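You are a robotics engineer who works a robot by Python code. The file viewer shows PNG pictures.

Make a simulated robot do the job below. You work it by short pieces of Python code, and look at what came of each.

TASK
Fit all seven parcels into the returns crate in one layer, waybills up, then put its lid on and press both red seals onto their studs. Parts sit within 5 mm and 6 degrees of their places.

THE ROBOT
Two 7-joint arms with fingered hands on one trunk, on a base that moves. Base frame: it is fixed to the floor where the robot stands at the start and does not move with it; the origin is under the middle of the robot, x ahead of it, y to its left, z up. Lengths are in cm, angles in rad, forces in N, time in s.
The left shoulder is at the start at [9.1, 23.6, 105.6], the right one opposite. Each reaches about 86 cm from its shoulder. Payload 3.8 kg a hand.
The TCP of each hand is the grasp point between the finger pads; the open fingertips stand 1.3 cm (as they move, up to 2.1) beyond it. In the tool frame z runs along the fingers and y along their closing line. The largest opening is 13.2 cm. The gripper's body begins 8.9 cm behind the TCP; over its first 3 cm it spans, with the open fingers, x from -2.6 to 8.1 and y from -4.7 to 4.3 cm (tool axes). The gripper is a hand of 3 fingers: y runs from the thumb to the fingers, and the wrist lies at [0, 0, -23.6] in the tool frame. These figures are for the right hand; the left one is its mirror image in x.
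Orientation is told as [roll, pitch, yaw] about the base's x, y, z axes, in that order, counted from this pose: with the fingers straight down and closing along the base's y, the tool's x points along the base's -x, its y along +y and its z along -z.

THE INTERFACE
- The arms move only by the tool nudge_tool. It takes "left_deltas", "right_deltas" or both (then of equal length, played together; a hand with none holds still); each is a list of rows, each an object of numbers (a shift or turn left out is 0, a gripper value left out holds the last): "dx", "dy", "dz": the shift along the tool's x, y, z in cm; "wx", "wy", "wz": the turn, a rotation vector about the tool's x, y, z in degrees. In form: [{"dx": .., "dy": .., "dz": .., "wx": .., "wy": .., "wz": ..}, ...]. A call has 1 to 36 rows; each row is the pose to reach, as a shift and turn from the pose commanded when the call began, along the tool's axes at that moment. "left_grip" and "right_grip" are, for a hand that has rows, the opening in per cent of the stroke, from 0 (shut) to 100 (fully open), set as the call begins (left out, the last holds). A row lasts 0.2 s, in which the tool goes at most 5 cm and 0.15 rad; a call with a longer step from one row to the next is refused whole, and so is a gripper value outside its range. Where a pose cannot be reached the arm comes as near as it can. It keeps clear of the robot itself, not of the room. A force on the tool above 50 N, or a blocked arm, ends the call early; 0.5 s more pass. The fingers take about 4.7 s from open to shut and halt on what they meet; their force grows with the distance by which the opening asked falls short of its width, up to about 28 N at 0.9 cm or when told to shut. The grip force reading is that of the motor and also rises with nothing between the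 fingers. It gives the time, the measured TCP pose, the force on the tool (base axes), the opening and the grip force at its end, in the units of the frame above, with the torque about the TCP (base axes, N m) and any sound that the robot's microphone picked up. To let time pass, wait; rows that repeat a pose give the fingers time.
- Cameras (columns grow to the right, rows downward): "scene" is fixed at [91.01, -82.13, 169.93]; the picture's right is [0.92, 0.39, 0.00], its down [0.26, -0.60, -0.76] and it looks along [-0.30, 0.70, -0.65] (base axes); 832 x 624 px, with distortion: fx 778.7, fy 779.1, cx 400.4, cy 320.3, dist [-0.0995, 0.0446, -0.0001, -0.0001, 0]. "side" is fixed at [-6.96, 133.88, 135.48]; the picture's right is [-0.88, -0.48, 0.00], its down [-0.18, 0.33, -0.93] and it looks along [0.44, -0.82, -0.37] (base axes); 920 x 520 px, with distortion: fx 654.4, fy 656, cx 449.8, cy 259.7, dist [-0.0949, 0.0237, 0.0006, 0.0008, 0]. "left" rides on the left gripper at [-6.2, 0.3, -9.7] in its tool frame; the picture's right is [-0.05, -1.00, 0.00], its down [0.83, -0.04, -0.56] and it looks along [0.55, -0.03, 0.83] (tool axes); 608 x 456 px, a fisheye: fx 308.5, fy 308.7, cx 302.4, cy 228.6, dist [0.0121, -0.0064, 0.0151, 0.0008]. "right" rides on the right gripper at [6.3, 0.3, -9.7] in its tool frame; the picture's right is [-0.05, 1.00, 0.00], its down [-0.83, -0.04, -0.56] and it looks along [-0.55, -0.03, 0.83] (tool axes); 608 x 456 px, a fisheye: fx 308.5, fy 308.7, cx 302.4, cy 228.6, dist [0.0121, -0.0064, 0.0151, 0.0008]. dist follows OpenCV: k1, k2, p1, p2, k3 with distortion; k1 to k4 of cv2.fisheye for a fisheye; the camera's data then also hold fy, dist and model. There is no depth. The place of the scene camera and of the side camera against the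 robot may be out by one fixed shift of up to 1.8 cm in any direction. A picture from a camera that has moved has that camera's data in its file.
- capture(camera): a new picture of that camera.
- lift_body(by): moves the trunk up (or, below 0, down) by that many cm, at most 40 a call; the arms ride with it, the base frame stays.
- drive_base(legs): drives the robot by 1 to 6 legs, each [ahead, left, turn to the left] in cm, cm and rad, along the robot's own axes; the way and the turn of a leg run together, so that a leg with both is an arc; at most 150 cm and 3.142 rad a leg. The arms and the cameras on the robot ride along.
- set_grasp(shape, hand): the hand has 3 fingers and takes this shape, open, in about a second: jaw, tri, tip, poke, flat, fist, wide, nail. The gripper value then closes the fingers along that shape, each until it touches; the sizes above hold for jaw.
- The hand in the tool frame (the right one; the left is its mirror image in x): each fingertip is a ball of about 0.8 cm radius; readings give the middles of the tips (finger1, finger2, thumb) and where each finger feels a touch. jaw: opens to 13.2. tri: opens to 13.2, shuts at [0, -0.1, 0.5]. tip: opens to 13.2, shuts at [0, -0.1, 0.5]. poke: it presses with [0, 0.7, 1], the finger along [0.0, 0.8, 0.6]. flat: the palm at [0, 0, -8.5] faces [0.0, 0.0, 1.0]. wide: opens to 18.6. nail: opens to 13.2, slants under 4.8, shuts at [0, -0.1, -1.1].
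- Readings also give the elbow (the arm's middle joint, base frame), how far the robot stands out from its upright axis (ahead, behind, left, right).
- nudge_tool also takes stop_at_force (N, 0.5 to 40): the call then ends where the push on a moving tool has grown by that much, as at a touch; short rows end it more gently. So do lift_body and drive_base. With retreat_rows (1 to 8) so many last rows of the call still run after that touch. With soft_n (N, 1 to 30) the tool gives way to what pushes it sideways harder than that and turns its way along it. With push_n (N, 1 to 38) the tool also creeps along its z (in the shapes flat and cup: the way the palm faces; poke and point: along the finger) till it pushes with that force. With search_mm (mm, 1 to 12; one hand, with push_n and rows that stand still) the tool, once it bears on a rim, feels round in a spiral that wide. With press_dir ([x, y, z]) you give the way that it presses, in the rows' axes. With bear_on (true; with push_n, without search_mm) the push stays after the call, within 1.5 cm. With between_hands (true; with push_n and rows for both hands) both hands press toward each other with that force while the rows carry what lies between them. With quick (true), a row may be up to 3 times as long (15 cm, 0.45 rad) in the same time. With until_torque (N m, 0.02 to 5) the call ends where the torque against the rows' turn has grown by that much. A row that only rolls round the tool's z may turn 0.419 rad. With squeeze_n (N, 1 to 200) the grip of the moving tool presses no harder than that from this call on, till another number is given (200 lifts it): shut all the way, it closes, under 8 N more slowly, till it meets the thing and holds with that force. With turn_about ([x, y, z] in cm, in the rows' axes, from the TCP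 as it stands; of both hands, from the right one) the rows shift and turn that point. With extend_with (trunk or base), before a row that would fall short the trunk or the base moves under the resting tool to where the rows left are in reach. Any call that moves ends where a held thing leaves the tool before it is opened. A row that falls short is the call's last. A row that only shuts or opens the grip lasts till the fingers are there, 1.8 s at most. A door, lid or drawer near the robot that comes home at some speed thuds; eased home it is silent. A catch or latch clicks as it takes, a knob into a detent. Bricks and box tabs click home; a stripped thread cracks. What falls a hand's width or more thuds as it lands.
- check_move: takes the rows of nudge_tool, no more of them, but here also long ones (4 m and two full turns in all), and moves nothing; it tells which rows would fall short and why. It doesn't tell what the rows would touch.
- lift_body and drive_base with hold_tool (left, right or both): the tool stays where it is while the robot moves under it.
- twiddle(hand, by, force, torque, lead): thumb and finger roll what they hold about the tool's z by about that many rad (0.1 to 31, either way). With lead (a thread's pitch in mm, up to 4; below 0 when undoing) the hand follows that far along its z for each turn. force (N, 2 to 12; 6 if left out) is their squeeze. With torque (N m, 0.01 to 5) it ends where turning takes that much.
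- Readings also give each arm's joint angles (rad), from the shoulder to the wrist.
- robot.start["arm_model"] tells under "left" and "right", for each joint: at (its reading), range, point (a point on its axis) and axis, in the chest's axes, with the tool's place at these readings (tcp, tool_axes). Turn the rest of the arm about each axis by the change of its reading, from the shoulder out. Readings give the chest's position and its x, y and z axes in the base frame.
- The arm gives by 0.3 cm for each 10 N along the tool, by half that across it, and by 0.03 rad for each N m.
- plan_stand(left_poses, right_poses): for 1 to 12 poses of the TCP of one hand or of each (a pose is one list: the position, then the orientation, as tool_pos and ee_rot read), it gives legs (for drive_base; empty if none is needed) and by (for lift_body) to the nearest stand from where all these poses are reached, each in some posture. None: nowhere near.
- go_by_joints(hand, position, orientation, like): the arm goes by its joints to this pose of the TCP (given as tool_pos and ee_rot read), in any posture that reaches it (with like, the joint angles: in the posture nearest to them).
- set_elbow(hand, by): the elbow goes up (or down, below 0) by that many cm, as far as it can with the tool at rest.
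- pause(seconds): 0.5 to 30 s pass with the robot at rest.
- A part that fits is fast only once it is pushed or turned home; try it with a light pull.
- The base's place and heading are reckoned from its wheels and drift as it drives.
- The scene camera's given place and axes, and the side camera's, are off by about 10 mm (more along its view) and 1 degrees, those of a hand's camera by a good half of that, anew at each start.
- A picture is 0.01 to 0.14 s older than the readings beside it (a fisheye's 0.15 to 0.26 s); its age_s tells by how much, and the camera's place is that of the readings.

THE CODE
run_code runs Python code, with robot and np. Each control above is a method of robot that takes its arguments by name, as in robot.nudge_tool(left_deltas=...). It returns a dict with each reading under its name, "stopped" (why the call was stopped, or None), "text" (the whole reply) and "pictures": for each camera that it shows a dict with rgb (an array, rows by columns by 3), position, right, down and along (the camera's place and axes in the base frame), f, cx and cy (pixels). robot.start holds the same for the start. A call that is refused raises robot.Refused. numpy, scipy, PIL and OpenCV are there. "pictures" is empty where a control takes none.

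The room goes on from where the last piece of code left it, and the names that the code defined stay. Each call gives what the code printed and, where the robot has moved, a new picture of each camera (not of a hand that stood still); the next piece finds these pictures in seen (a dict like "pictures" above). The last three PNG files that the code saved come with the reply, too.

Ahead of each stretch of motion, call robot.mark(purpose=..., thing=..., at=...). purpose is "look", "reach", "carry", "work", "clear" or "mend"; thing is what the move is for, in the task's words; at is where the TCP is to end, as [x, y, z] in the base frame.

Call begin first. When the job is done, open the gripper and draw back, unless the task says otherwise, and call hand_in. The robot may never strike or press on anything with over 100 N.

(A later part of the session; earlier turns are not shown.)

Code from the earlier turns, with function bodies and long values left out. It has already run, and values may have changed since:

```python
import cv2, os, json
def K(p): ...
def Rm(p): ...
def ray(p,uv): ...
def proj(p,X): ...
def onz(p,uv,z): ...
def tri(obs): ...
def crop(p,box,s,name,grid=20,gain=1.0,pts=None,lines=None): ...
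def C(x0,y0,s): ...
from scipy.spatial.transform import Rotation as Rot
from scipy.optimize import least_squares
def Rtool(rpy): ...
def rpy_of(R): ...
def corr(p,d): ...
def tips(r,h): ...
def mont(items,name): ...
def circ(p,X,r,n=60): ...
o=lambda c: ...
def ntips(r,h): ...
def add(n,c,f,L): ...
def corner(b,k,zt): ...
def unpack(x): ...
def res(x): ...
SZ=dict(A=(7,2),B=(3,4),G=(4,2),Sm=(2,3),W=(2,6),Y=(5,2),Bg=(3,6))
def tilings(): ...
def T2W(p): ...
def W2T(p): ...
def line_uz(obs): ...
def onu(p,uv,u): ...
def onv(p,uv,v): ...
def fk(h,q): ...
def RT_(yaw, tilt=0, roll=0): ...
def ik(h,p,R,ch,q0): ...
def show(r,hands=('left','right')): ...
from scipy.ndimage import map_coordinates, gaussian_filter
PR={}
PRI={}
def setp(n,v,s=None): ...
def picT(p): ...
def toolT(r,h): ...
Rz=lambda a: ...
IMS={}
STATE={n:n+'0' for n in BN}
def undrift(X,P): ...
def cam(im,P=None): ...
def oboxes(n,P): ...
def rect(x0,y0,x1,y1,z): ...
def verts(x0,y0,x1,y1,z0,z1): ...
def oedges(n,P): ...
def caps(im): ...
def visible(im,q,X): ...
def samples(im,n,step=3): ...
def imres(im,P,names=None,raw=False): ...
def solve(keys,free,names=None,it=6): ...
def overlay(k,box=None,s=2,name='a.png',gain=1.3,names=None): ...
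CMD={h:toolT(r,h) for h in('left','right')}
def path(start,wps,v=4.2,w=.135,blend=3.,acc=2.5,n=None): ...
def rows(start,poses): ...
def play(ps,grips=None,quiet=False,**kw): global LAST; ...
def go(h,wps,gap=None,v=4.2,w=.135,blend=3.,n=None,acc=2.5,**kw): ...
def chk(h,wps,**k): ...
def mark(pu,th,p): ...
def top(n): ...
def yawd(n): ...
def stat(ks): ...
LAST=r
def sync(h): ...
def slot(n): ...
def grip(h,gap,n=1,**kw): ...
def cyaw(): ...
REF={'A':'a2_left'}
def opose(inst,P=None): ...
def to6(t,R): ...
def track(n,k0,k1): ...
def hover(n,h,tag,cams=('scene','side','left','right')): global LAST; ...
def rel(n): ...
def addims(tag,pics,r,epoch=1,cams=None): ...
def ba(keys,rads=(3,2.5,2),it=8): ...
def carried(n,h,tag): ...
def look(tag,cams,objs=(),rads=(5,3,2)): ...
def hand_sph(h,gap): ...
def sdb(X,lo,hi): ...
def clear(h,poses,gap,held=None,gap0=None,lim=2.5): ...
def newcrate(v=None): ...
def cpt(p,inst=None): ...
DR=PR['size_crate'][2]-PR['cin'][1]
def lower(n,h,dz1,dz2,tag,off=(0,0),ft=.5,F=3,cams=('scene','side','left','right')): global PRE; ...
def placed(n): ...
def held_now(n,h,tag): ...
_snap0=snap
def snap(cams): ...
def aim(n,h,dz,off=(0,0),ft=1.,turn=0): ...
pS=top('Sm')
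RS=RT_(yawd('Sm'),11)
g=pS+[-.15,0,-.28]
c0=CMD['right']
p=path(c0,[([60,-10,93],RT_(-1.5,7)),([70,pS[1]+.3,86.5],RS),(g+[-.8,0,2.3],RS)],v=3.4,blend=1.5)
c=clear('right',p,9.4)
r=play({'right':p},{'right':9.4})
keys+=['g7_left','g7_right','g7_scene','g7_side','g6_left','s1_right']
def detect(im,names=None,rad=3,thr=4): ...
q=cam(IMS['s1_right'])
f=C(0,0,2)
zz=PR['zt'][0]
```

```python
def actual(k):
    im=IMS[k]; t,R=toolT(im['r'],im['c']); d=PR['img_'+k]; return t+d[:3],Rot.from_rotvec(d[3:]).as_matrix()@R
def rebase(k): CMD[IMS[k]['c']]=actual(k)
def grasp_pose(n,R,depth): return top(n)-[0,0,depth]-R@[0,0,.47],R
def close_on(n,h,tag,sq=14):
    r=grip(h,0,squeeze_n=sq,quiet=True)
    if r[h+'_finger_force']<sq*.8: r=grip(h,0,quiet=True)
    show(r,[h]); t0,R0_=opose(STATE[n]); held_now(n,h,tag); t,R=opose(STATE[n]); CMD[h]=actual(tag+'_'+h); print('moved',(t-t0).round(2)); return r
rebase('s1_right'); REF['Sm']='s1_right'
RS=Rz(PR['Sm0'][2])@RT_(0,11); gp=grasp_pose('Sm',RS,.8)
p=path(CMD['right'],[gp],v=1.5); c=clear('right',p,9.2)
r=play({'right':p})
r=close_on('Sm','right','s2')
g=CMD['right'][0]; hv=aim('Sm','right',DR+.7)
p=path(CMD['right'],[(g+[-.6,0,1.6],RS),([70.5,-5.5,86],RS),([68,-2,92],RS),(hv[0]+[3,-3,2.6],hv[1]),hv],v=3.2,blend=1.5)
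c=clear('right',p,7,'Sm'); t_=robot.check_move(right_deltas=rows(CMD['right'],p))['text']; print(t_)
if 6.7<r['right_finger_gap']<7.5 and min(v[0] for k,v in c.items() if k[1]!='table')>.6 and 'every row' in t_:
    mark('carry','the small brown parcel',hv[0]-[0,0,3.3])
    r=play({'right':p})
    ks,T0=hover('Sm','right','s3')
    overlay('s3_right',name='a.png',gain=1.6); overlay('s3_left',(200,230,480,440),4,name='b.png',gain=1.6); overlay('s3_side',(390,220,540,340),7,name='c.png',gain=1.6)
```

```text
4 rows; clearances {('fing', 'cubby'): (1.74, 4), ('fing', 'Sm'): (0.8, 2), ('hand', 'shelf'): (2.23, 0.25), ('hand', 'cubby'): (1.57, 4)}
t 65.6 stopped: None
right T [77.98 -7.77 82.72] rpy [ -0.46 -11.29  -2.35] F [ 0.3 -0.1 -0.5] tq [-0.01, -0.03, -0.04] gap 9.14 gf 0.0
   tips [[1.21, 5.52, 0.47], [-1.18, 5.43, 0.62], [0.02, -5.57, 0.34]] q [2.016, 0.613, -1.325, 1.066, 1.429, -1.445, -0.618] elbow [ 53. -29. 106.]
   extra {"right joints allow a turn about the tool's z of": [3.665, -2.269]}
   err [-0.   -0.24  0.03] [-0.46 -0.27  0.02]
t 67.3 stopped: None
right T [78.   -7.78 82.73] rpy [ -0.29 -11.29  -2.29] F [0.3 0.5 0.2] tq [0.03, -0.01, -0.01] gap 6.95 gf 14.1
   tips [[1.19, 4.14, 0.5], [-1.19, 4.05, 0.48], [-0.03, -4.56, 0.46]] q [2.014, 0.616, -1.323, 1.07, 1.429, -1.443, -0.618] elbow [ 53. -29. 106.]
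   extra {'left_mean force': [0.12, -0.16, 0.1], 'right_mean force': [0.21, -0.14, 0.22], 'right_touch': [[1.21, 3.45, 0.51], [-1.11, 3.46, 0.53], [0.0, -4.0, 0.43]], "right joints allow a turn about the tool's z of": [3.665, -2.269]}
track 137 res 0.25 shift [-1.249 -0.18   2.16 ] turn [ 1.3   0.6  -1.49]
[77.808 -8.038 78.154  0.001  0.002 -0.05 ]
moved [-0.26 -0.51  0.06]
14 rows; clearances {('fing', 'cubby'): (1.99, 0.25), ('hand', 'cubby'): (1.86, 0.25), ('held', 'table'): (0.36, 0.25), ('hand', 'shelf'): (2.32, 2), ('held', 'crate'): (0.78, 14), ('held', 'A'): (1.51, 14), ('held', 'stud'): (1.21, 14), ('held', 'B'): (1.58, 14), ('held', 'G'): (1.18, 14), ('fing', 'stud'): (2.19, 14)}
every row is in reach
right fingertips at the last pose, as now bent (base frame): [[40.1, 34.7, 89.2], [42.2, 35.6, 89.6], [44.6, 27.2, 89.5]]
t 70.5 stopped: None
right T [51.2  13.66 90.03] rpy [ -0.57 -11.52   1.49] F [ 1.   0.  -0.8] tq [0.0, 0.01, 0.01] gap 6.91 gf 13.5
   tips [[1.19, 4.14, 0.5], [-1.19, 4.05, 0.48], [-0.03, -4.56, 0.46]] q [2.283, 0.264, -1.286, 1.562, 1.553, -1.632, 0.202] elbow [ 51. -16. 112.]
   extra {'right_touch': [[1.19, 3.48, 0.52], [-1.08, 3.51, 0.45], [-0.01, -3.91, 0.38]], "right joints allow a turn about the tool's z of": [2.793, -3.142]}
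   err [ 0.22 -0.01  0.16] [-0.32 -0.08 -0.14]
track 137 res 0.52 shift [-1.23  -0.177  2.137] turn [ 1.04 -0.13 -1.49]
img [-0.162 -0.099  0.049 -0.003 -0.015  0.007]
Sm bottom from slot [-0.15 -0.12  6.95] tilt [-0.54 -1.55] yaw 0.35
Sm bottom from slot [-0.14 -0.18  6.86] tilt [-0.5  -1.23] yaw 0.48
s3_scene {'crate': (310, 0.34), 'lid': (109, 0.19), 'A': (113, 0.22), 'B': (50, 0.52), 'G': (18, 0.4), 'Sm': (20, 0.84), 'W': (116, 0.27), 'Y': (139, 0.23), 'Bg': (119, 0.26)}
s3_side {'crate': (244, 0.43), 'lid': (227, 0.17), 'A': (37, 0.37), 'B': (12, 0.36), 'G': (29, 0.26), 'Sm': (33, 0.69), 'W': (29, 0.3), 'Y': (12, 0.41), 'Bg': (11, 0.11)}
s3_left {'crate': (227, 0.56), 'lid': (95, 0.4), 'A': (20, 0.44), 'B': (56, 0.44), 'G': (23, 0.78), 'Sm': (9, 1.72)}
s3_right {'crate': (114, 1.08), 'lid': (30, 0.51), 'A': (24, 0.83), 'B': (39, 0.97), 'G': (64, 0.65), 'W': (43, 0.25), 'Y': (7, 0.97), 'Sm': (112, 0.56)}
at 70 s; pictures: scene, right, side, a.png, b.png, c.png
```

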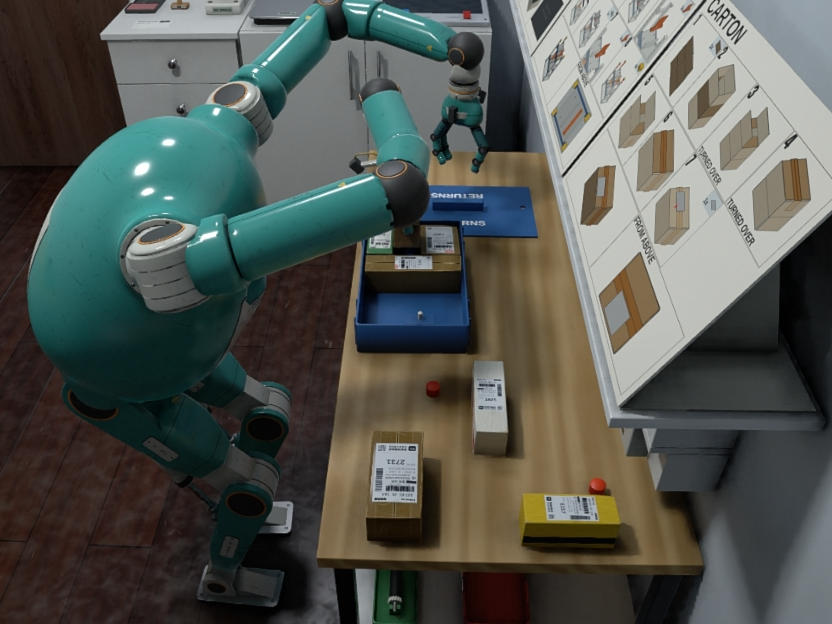

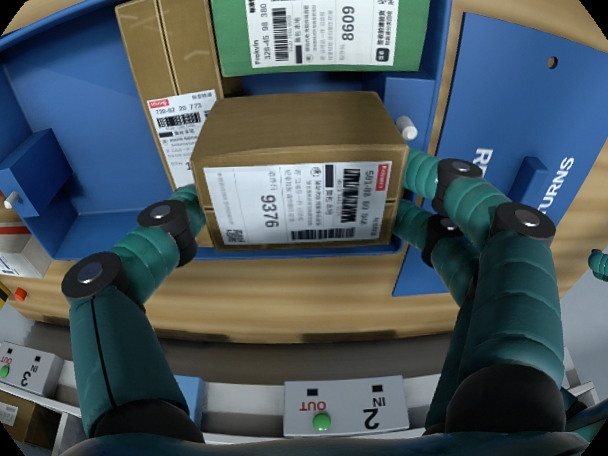

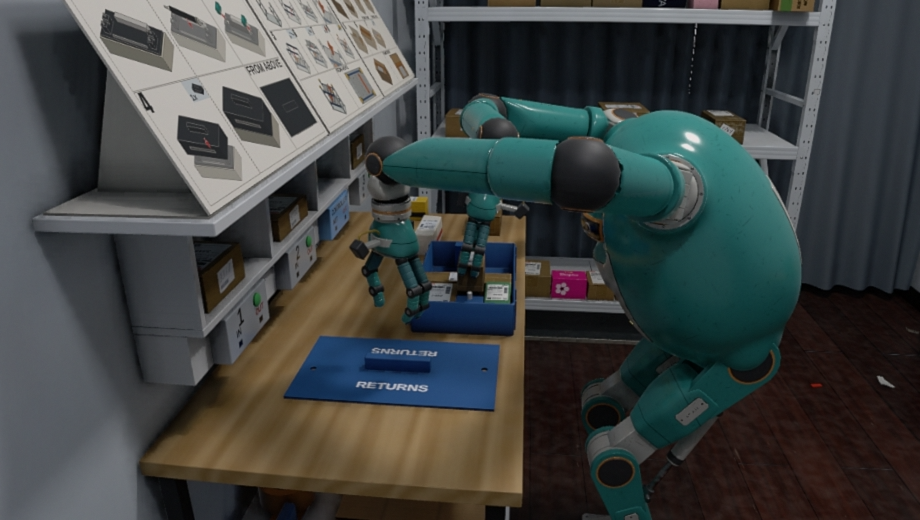

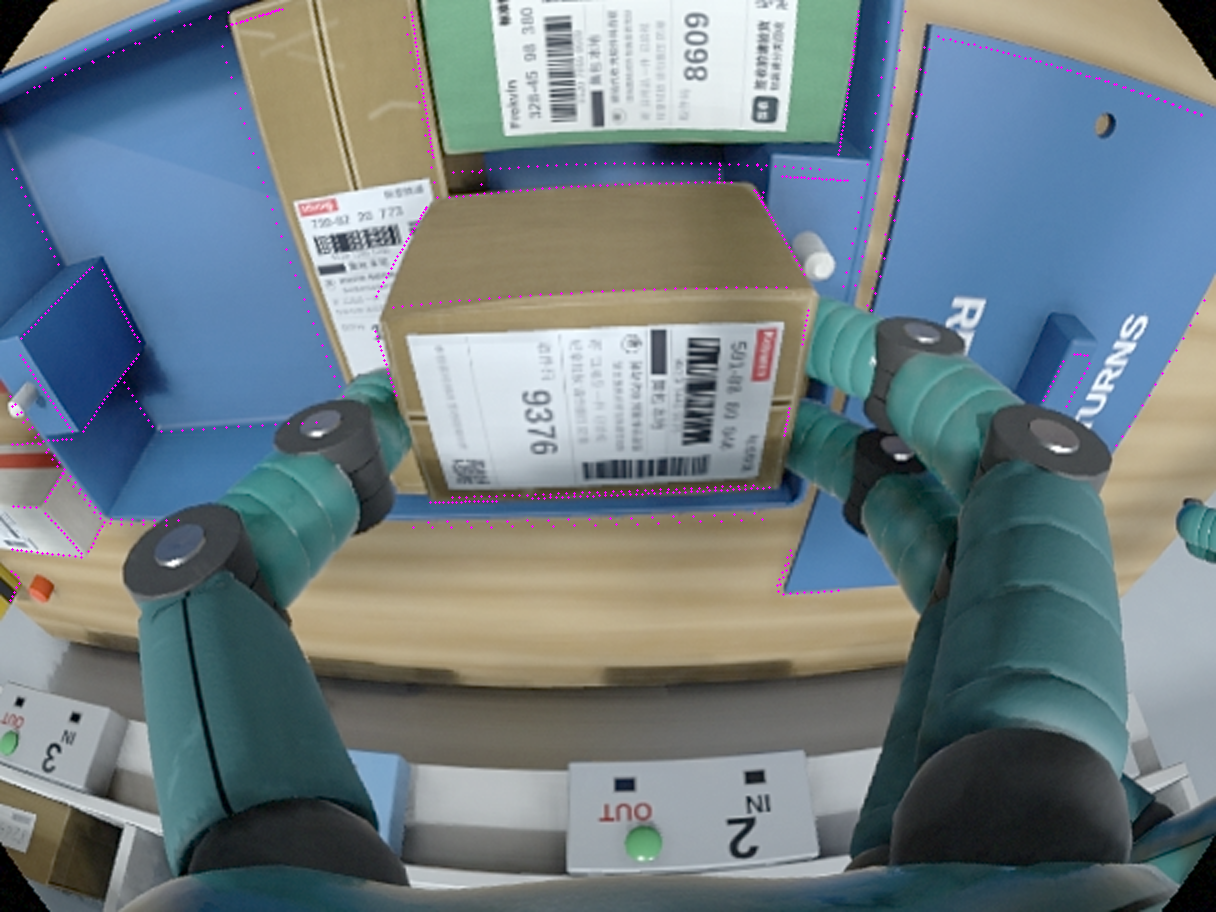

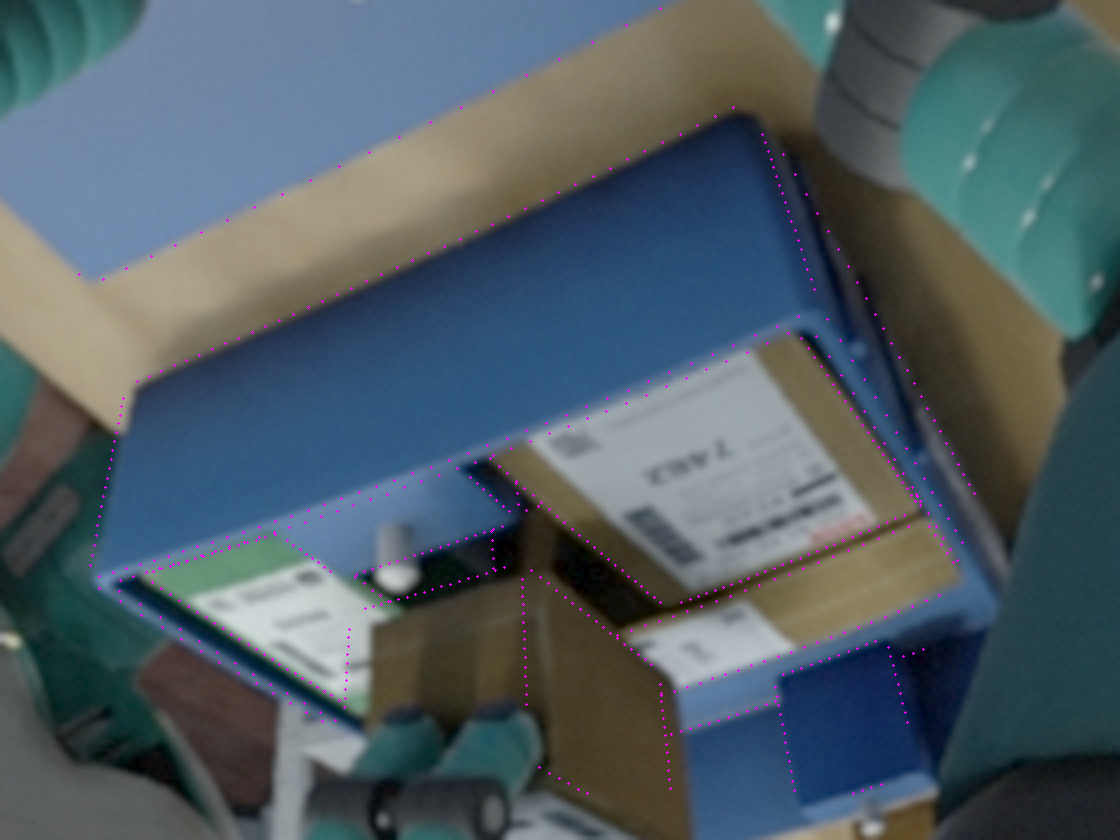

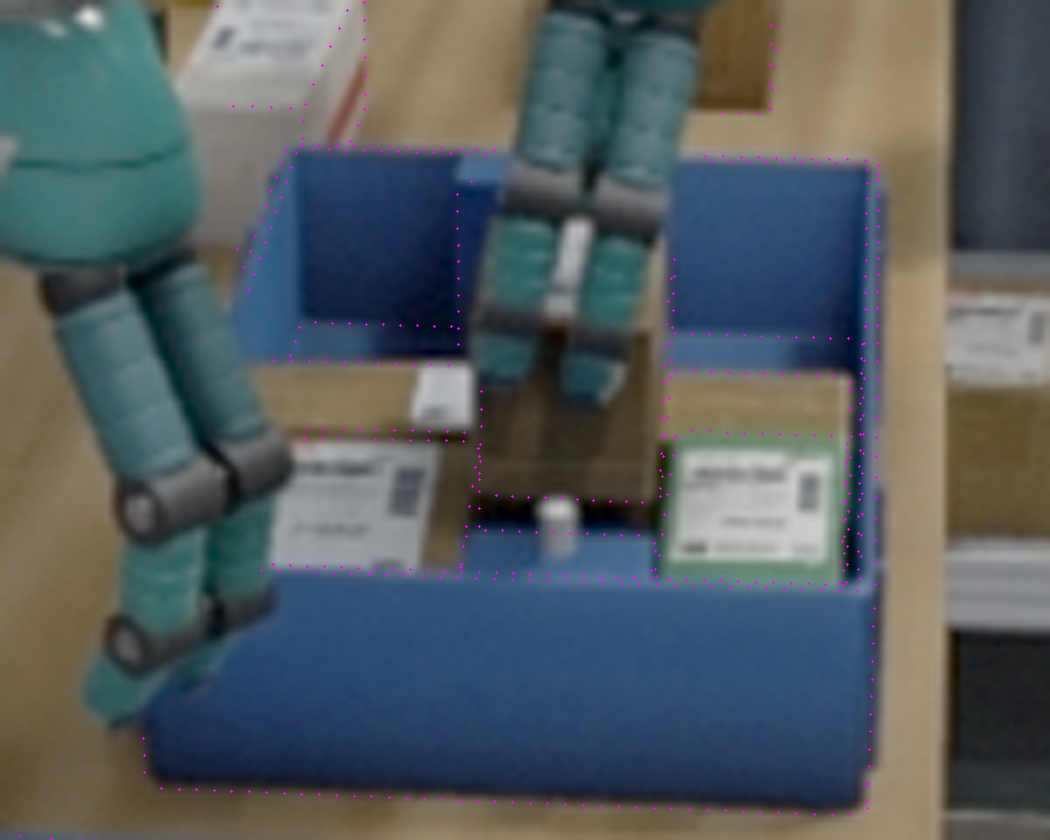

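```python
def coarse(k,names=None,span=.6):
    im=IMS[k]; PR['img_'+k][:]=0; q=cam(im); g=gaussian_filter(np.sqrt(im['p']['rgb'].astype(float)),(1.2,1.2,0)); gy,gx=np.gradient(g,axis=(0,1)); X=[];N=[]
    for n in names or im['st']:
        I,Sx,uv,nr=samples(im,n,5)
        if len(I)==0: continue
        t,R=opose(im['st'][n]); E=oedges(n,PR)@R.T+t; X.append(E[I,0]+Sx[:,None]*(E[I,1]-E[I,0])); N.append(nr)
    X=np.vstack(X); N=np.vstack(N); a=np.arange(-span,span+.01,.1); G=np.array(np.meshgrid(a,a,a[2:-2])).reshape(3,-1).T
    uv=np.round(proj(q,(X[None]-G[:,None]).reshape(-1,3))).astype(int).reshape(len(G),-1,2); u=np.clip(uv[...,0],0,607); v=np.clip(uv[...,1],0,455)
    s=np.linalg.norm(gx[v,u]*N[None,:,:1]+gy[v,u]*N[None,:,1:],axis=-1); s=np.sqrt(np.minimum(s,1.)).mean(1)*(1-.08*(G**2).sum(1))
    PR['img_'+k][:3]=G[s.argmax()]; return G[s.argmax()]
def track(n,k0,k1):
    a,b=IMS[k0],IMS[k1]; q=cam(a); t,R=opose(a['st'][n]); sx,sy,h=PR['size_'+n]
    g0,g1=[cv2.cvtColor(i['p']['rgb'],cv2.COLOR_RGB2GRAY).astype(np.float32) for i in(a,b)]
    def nz(g): g=gaussian_filter(g,.6); m=gaussian_filter(g,5); s=np.sqrt(gaussian_filter((g-m)**2,5))+.04*m+1; return np.clip(128+50*(g-m)/s,0,255).astype(np.uint8)
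    def plane(uv,t,R): d=ray(q,uv)@R; o=(q['position']-t)@R; return o+d*((h-o[2])/np.minimum(d[:,2],-.02))[:,None]
    n0,n1=nz(g0),nz(g1); ft=cv2.goodFeaturesToTrack(g0,1000,.02,4)[:,0]; X=plane(ft,t,R)
    ok=(np.abs(X[:,0])<sx/2-.5)&(np.abs(X[:,1])<sy/2-.5); ok&=visible(a,q,X@R.T+t); ft,X=ft[ok],X[ok]
    c=np.array([0,0,h-1]); x=np.zeros(6); yy,xx=np.mgrid[:456,:608]
    def ap(x): Rn=R@Rot.from_rotvec(x[3:]).as_matrix(); return t+R@(c+x[:3])-Rn@c,Rn
    for ps in range(3):
        if ps:
            tn,Rn=ap(x); m=proj(q,plane(np.c_[xx.ravel(),yy.ravel()],tn,Rn)@R.T+t).astype(np.float32).reshape(456,608,2)
            n0=nz(cv2.remap(g0,m[...,0],m[...,1],cv2.INTER_CUBIC)); ft=proj(q,X@Rn.T+tn).astype(np.float32)
        f1,st,_=cv2.calcOpticalFlowPyrLK(n0,n1,ft[:,None],None,winSize=(13,13),maxLevel=1 if ps else 3); f1=f1[:,0]; ok=st[:,0]>0
        def f(x): tn,Rn=ap(x); return (proj(q,X[ok]@Rn.T+tn)-f1[ok]).ravel()
        s=least_squares(f,x,loss='cauchy',f_scale=1.); s=least_squares(f,s.x,loss='cauchy',f_scale=.2); x=s.x
    tn,Rn=ap(x); print('track',ok.sum(),'res',np.median(np.abs(s.fun)).round(2),'shift',x[:3].round(3),'turn',np.degrees(x[3:]).round(2))
    return Rm(q)@(tn-q['position']),Rm(q)@Rn
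def hover(n,h,tag,cams=('scene','side','left','right')):
    pics,_=snap([c for c in cams if c!=h]+[h]); inst=n+'_h'+tag; STATE[n]=inst; addims(tag,pics,LAST); k=tag+'_'+h; im=IMS[k]
    tc,Rc_=track(n,REF[n],k)
    def upd(): q=cam(im); setp(inst,to6(q['position']+Rm(q).T@tc,Rm(q).T@Rc_),[.3,.3,.3,.003,.003,.01])
    upd(); oth=[m for m in STATE if m!=n]; print('coarse',coarse(k,oth)); upd()
    for rad in(4,3,2):
        detect(im,oth,rad=rad); solve([k],['img_'+k],oth); upd()
    print('img',PR['img_'+k]); rel(n); T0=PR[inst].copy()
    ks=[tag+'_'+c for c in cams]
    for rad in(3,2):
        for kk in ks: detect(IMS[kk],rad=rad)
        solve(ks,[inst]+['img_'+kk for kk in ks if 'img_'+kk in PR])
    rel(n); stat(ks); return ks,T0
def look(tag,cams,objs=(),rads=(4,3,2)):
    pics,_=snap(cams); addims(tag,pics,LAST); ks=[tag+'_'+c for c in cams]
    for k in ks:
        if 'img_'+k in PR: coarse(k)
    for rad in rads:
        for k in ks: detect(IMS[k],rad=rad)
        solve(ks,[STATE[n] for n in objs]+['img_'+k for k in ks if 'img_'+k in PR],it=8)
    for k in ks:
        if 'img_'+k in PR: print(k,PR['img_'+k])
    for n in objs: print(n,PR[STATE[n]])
    stat(ks); return ks
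ks,T0=hover('Sm','right','s3')
overlay('s3_right',name='a.png',gain=1.6); overlay('s3_left',(200,230,480,440),4,name='b.png',gain=1.6); overlay('s3_side',(390,220,540,340),7,name='c.png',gain=1.6)
```

```text
track 137 res 0.11 shift [-1.24  -0.178  2.132] turn [ 1.02  0.55 -1.63]
coarse [ 0.4 -0.3  0.3]
img [ 0.381 -0.38   0.347  0.001 -0.001 -0.002]
Sm bottom from slot [ 0.27 -0.4   7.24] tilt [-0.36 -0.08] yaw -0.29
Sm bottom from slot [ 0.28 -0.36  7.17] tilt [-0.46 -0.05] yaw -0.04
s3_scene {'crate': (307, 0.33), 'lid': (109, 0.19), 'A': (112, 0.22), 'B': (41, 0.67), 'G': (21, 0.4), 'Sm': (21, 0.63), 'W': (116, 0.28), 'Y': (138, 0.21), 'Bg': (119, 0.27)}
s3_side {'crate': (244, 0.45), 'lid': (227, 0.17), 'A': (38, 0.36), 'B': (12, 0.35), 'G': (29, 0.25), 'Sm': (27, 0.97), 'W': (28, 0.29), 'Y': (12, 0.41), 'Bg': (11, 0.12)}
s3_left {'crate': (222, 0.54), 'lid': (94, 0.59), 'A': (17, 0.3), 'B': (54, 0.51), 'G': (25, 0.58), 'Sm': (43, 0.39), 'Y': (1, 0.15)}
s3_right {'crate': (206, 0.21), 'lid': (42, 0.25), 'A': (22, 0.37), 'G': (87, 0.26), 'W': (48, 0.47), 'Y': (6, 0.24), 'Sm': (111, 0.38)}
at 70 s; pictures: a.png, b.png, c.png
```

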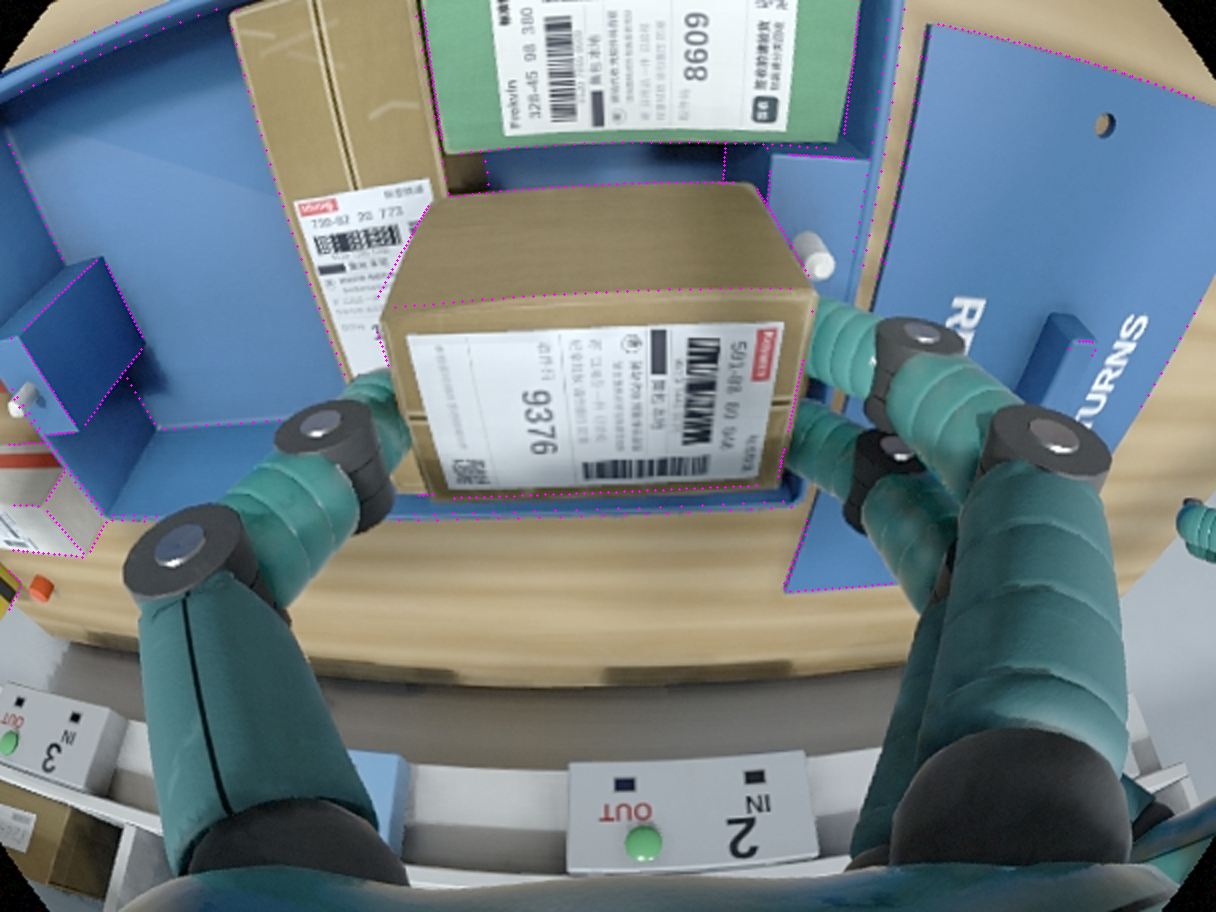

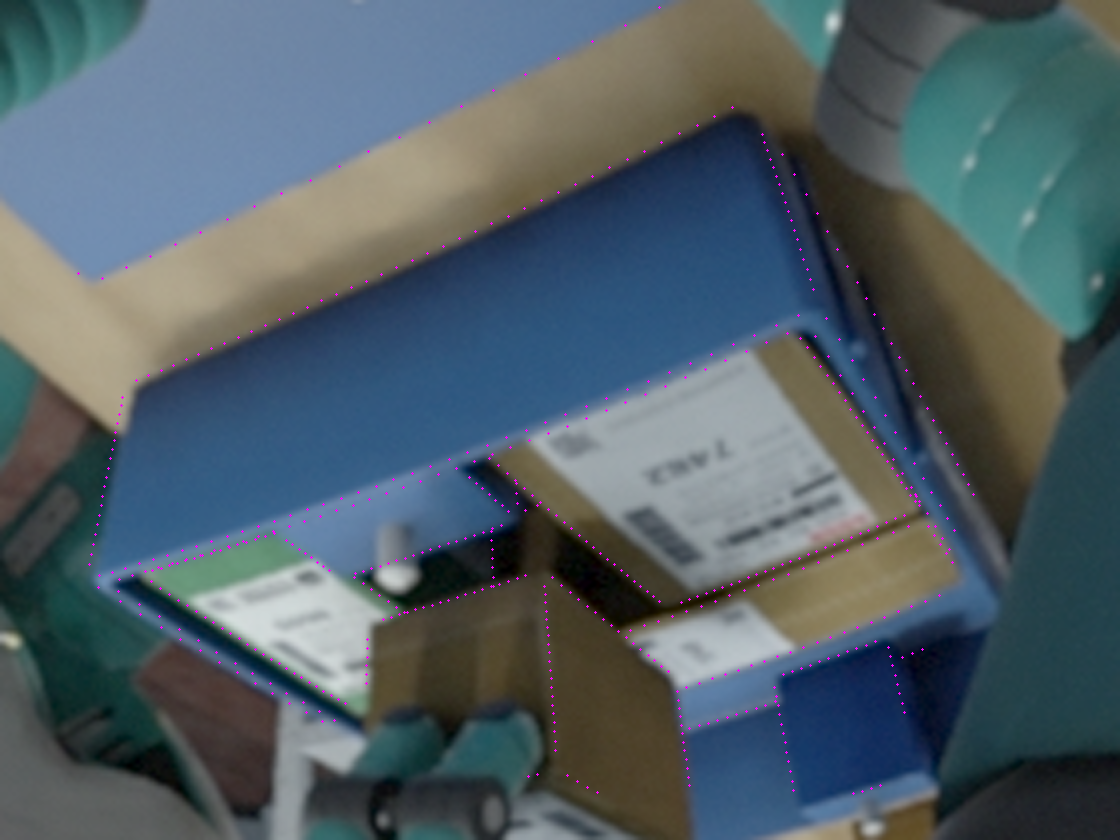

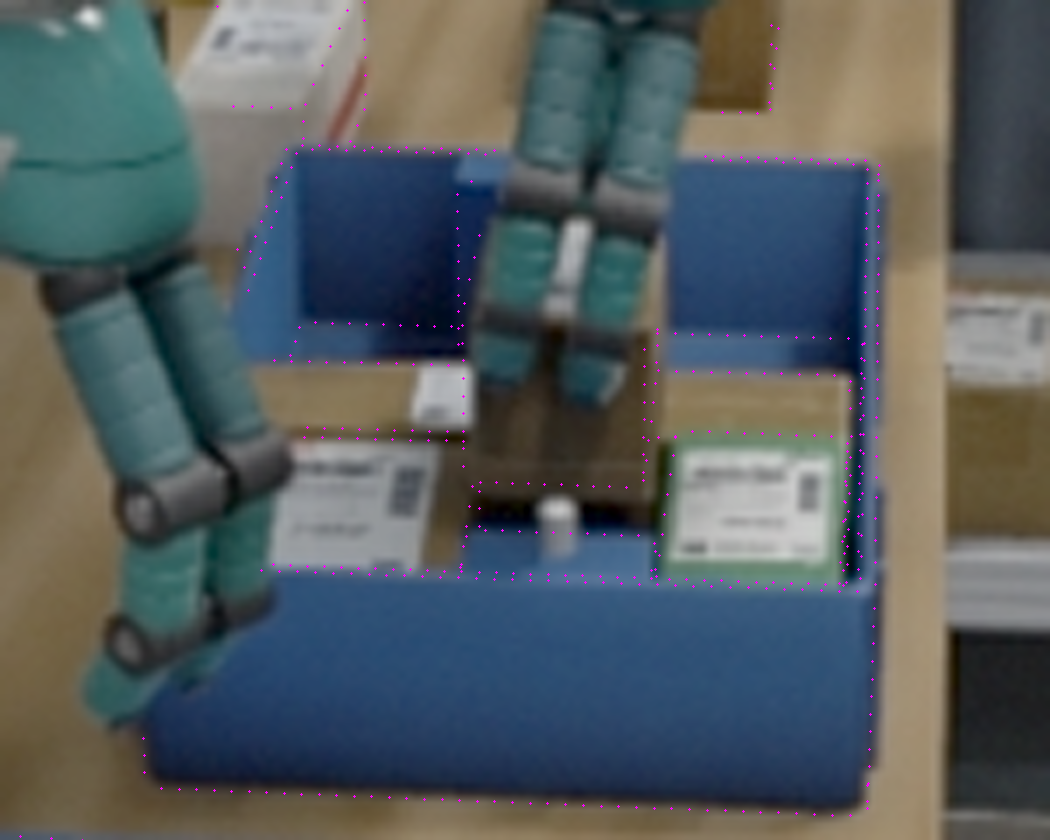

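```python
keys+=ks; PRI[STATE['Sm']][1][3:5]=.01
free=ba(keys,rads=(3,2),it=6)
for n in ['cam_left','cam_right','cam_side','img_s3_right','img_s1_right','size_Sm','Sm0','size_crate','cin','zt']: print(n,PR[n])
for n in('A','B','G','Sm'): v=rel(n)
# studs
def stud_obs(k,uv): return (cam(IMS[k]),np.array(uv))
f2=C(0,0,2)
X,e=tri([stud_obs('s3_right',f2(820,266)),stud_obs('g6_left',f2(926,231)),stud_obs('b9_left',f2(270,219)),stud_obs('s3_side',C(390,220,7)(559,502)),stud_obs('s3_left',C(200,230,4)(398,581))])
tc,Rc_=opose(STATE['crate']); print('stud top',Rc_.T@(X-tc),e)
t,R=actual('s3_right'); print('tips in crate',(t+np.array(LAST['right_fingertips'])@R.T-tc)@Rc_)
```

```text
cam_left [-0.148  0.52   0.181 -0.005  0.007 -0.003]
cam_right [-0.22   0.863 -0.059  0.006 -0.006 -0.001]
cam_side [ 1.249 -0.004 -0.25  -0.005 -0.    -0.007]
img_s3_right [ 0.334 -0.343  0.304  0.001 -0.002 -0.001]
img_s1_right [-0.118  0.085 -0.047  0.     0.003 -0.006]
size_Sm [4.772 7.37  4.942]
Sm0 [78.062 -7.516 -0.043]
size_crate [19.151 32.139  6.502]
cin [ 0.363  0.44   2.482 13.106  1.304]
zt [78.067]
A bottom from slot [ 0.03 -0.03  0.  ] tilt [0. 0.] yaw 0.72
B bottom from slot [-0.09  0.08  0.  ] tilt [0. 0.] yaw 1.18
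G bottom from slot [ 0.16 -0.3   0.  ] tilt [0. 0.] yaw -0.56
Sm bottom from slot [ 0.27 -0.38  7.16] tilt [-1.04 -0.01] yaw -0.23
stud top [-1.315 14.243  7.88 ] [array([-0.5,  1. ]), array([-0.6, -0.7]), array([-1. ,  0.2]), array([0. , 0.1]), array([0.1, 0. ])]
tips in crate [[-1.757 13.152 11.501]
 [ 0.571 13.072 12.001]
 [-0.548  4.458 11.862]]
at 70 s; pictures: none, as the robot has not moved
```

```python
ks=lower('Sm','right',6.7,4.35,'s4',off=(.06,-.08),ft=.4)
t,R=actual('s4_right'); print('tips in crate',(t+np.array(LAST['right_fingertips'])@R.T-tc)@Rc_)
overlay('s4_right',name='a.png',gain=1.6); overlay('s4_left',(200,230,480,440),4,name='b.png',gain=1.6)
```

```text
6 rows; clearances {('held', 'crate'): (0.38, 5.75), ('held', 'G'): (0.29, 3.5), ('held', 'A'): (0.34, 4), ('held', 'B'): (0.22, 6), ('fing', 'stud'): (0.09, 6), ('fing', 'crate'): (0.95, 6)}
t 72.0 stopped: stopped in row 4 (right hand): the force on the tool changed by as much as was asked; the commanded pose now lies on the row's line, as far along as the tool got
right T [51.06 13.92 88.75] rpy [  0.11 -11.4    1.83] F [-0.5 -0.1 -0.5] tq [0.0, 0.0, 0.0] gap 6.87 gf 13.6
   tips [[1.19, 4.14, 0.5], [-1.19, 4.05, 0.48], [-0.03, -4.56, 0.46]] q [2.258, 0.258, -1.297, 1.571, 1.527, -1.611, 0.204] elbow [ 51. -16. 111.]
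   extra {'right_touch': [[1.19, 3.47, 0.45], [-1.09, 3.47, 0.47], [0.05, -4.0, 0.3]], "right joints allow a turn about the tool's z of": [2.793, -3.142], 'stopped in row 4 (right hand)': "the force on the tool changed by as much as was asked; the commanded pose now lies on the row's line, as far along as the tool got"}
   err [ 0.3  -0.01  1.69] [-0.06  0.04  0.11]
Sm bottom from slot [ 0.13 -0.06  5.88] tilt [-0.37  0.1 ] yaw 0.26
track 137 res 0.13 shift [-1.233 -0.165  2.163] turn [ 1.    1.63 -1.6 ]
coarse [-0.1 -0.  -0.1]
img [-0.063 -0.036 -0.033  0.003  0.003  0.002]
Sm bottom from slot [-0.17  0.15  5.74] tilt [0.27 1.03] yaw 0.49
Sm bottom from slot [-0.19  0.2   5.79] tilt [0.25 0.95] yaw 0.69
s4_scene {'crate': (309, 0.34), 'lid': (110, 0.2), 'A': (114, 0.23), 'B': (45, 0.72), 'G': (15, 0.41), 'Sm': (19, 0.5), 'W': (116, 0.27), 'Y': (139, 0.22), 'Bg': (119, 0.26)}
s4_side {'crate': (244, 0.43), 'lid': (227, 0.17), 'A': (38, 0.27), 'B': (17, 0.44), 'G': (29, 0.4), 'Sm': (20, 0.56), 'W': (28, 0.27), 'Y': (12, 0.35), 'Bg': (6, 0.12)}
s4_left {'crate': (235, 0.56), 'lid': (92, 0.77), 'A': (24, 0.3), 'B': (52, 0.33), 'G': (17, 0.8), 'Sm': (30, 0.96)}
s4_right {'crate': (169, 0.26), 'lid': (36, 0.18), 'A': (63, 0.37), 'B': (30, 0.44), 'G': (93, 0.65), 'W': (33, 0.45), 'Sm': (114, 0.28)}
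tips in crate [[-2.335 13.728  9.949]
 [-0.004 13.668 10.432]
 [-1.026  5.044 10.181]]
at 72 s; pictures: scene, right, side, a.png, b.png
```

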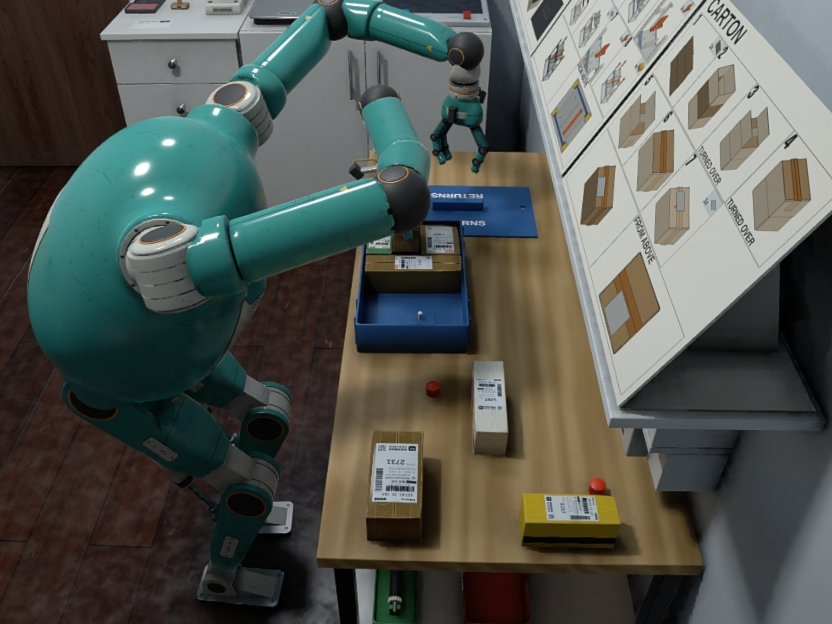

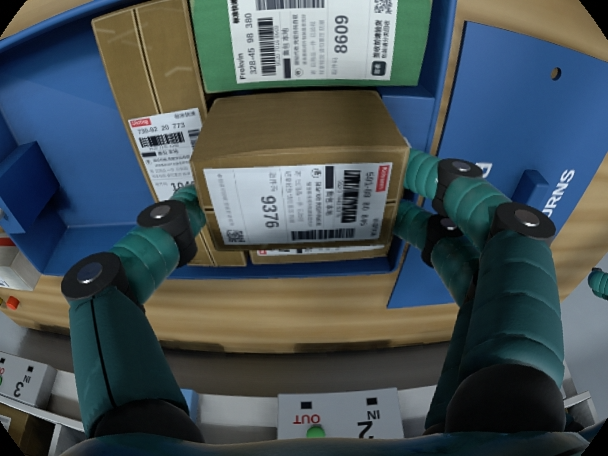

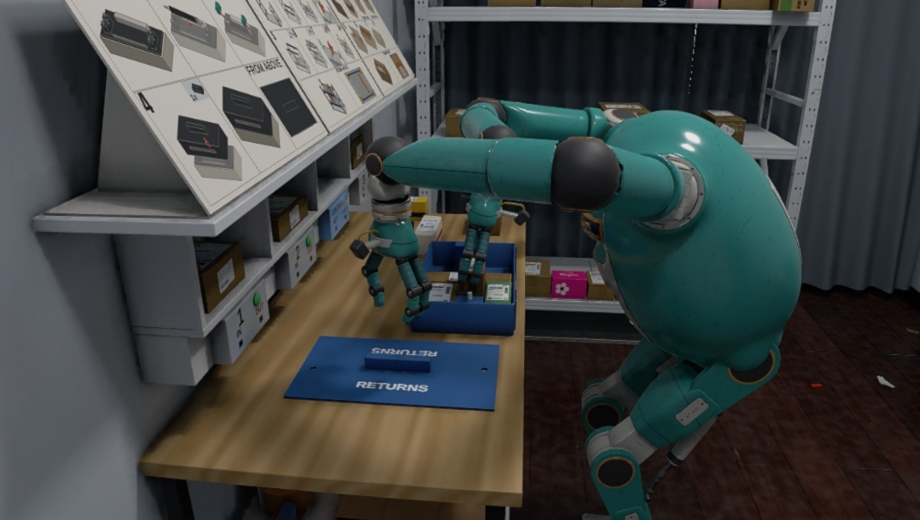

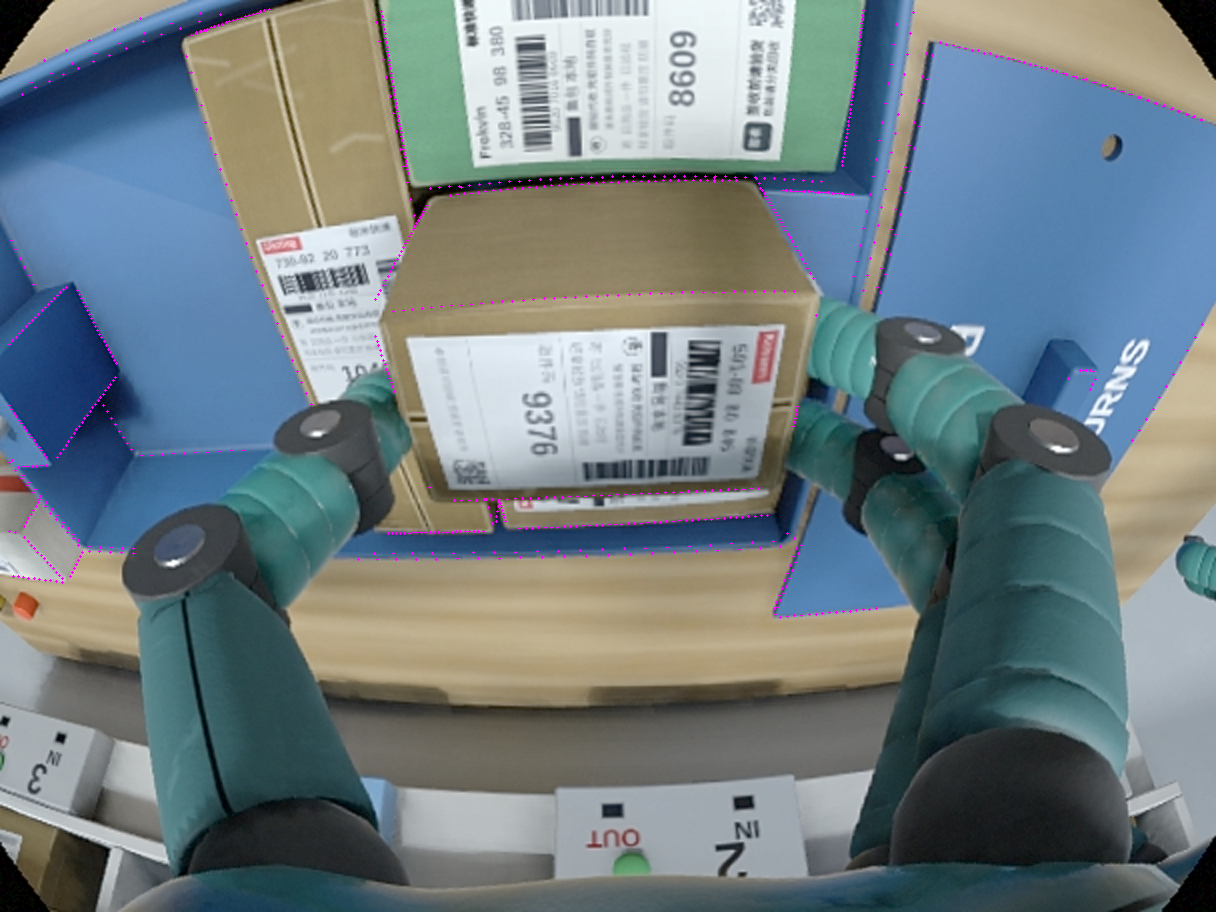

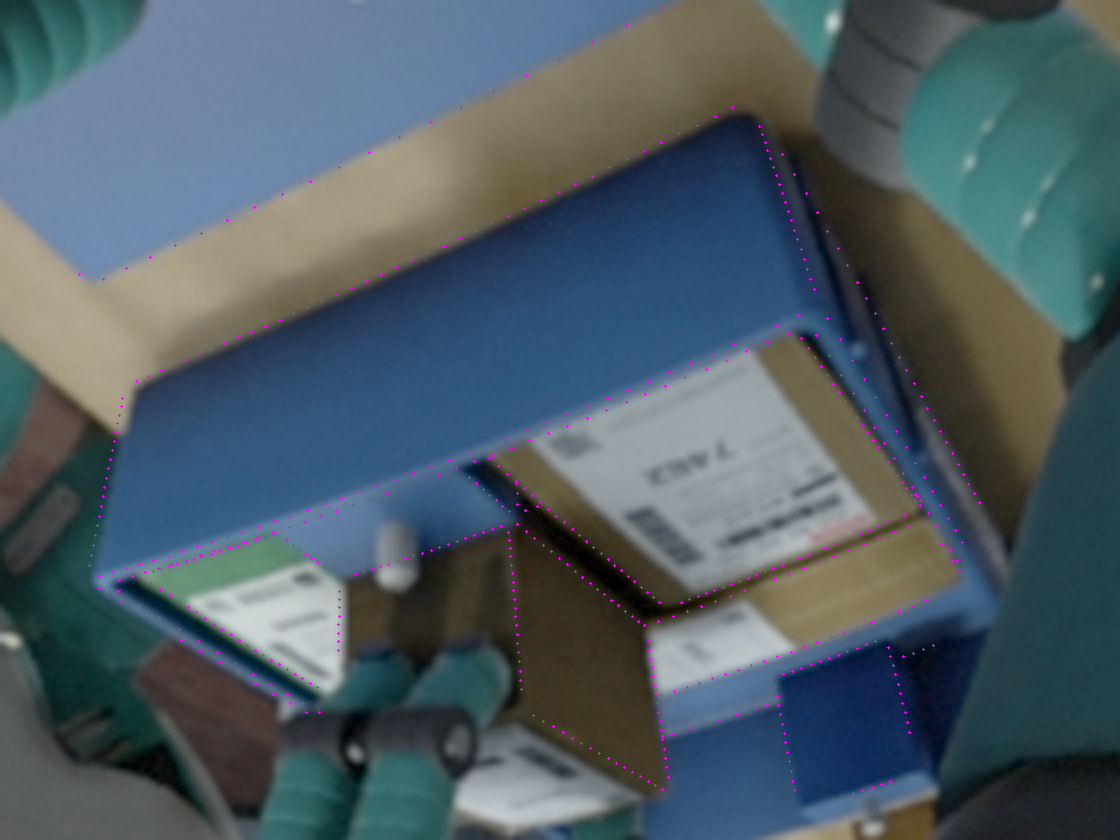

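```python
def snap(cams):
    global LAST
    if not LAST.get('_paused'): LAST=robot.pause(seconds=.5); LAST['_paused']=True
    return _snap0(cams)
newcrate()
ks,T0=hover('Sm','right','s5'); show(LAST,['right'])
for rad in(3,2):
    for k in ks: detect(IMS[k],rad=rad)
    solve(ks,[STATE[n] for n in('G','A','B','Sm')]+['img_s5_left','img_s5_right'])
for n in('A','B','G','Sm'): v=rel(n)
overlay('s5_right',(160,0,480,260),4,name='a.png',gain=1.6)
```

```text
track 137 res 0.12 shift [-1.233 -0.165  2.164] turn [ 1.02  1.62 -1.59]
coarse [-0.  -0.  -0.1]
img [-0.063 -0.054 -0.05   0.004  0.001  0.002]
Sm bottom from slot [-0.15  0.14  5.75] tilt [0.33 0.91] yaw 0.5
Sm bottom from slot [-0.18  0.2   5.79] tilt [0.28 0.89] yaw 0.74
s5_scene {'crate': (310, 0.34), 'lid': (110, 0.19), 'A': (113, 0.23), 'B': (48, 0.65), 'G': (16, 0.41), 'Sm': (20, 0.39), 'W': (116, 0.27), 'Y': (139, 0.22), 'Bg': (119, 0.26)}
s5_side {'crate': (244, 0.42), 'lid': (227, 0.17), 'A': (38, 0.26), 'B': (15, 0.37), 'G': (29, 0.4), 'Sm': (21, 0.53), 'W': (28, 0.29), 'Y': (12, 0.35), 'Bg': (6, 0.11)}
s5_left {'crate': (236, 0.56), 'lid': (92, 0.32), 'A': (21, 0.29), 'B': (54, 0.4), 'G': (15, 0.8), 'Sm': (25, 0.66)}
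s5_right {'crate': (172, 0.26), 'lid': (38, 0.17), 'A': (55, 0.39), 'B': (30, 0.57), 'G': (91, 0.64), 'W': (33, 0.37), 'Sm': (112, 0.28)}
t 72.5 stopped: None
right T [51.06 13.93 88.77] rpy [  0.11 -11.46   1.83] F [-0.6 -0.6 -0.7] tq [-0.02, -0.02, 0.0] gap 6.87 gf 13.8
   tips [[1.19, 4.14, 0.5], [-1.19, 4.05, 0.48], [-0.03, -4.56, 0.46]] q [2.258, 0.258, -1.297, 1.571, 1.527, -1.611, 0.204] elbow [ 51. -16. 112.]
   extra {'left_mean force': [0.0, 0.34, 0.18], 'right_mean force': [-0.31, 0.2, -0.54], 'right_touch': [[1.19, 3.55, 0.57], [-1.12, 3.51, 0.5], [0.01, -4.02, 0.41]], '_paused': True}
A bottom from slot [0.04 0.   0.  ] tilt [0. 0.] yaw 0.39
B bottom from slot [-0.06 -0.05  0.  ] tilt [0. 0.] yaw 1.85
G bottom from slot [ 0.05 -0.34  0.  ] tilt [0. 0.] yaw -0.29
Sm bottom from slot [-0.19  0.16  5.8 ] tilt [0.31 0.87] yaw 0.83
at 72 s; pictures: scene, side, a.png
```

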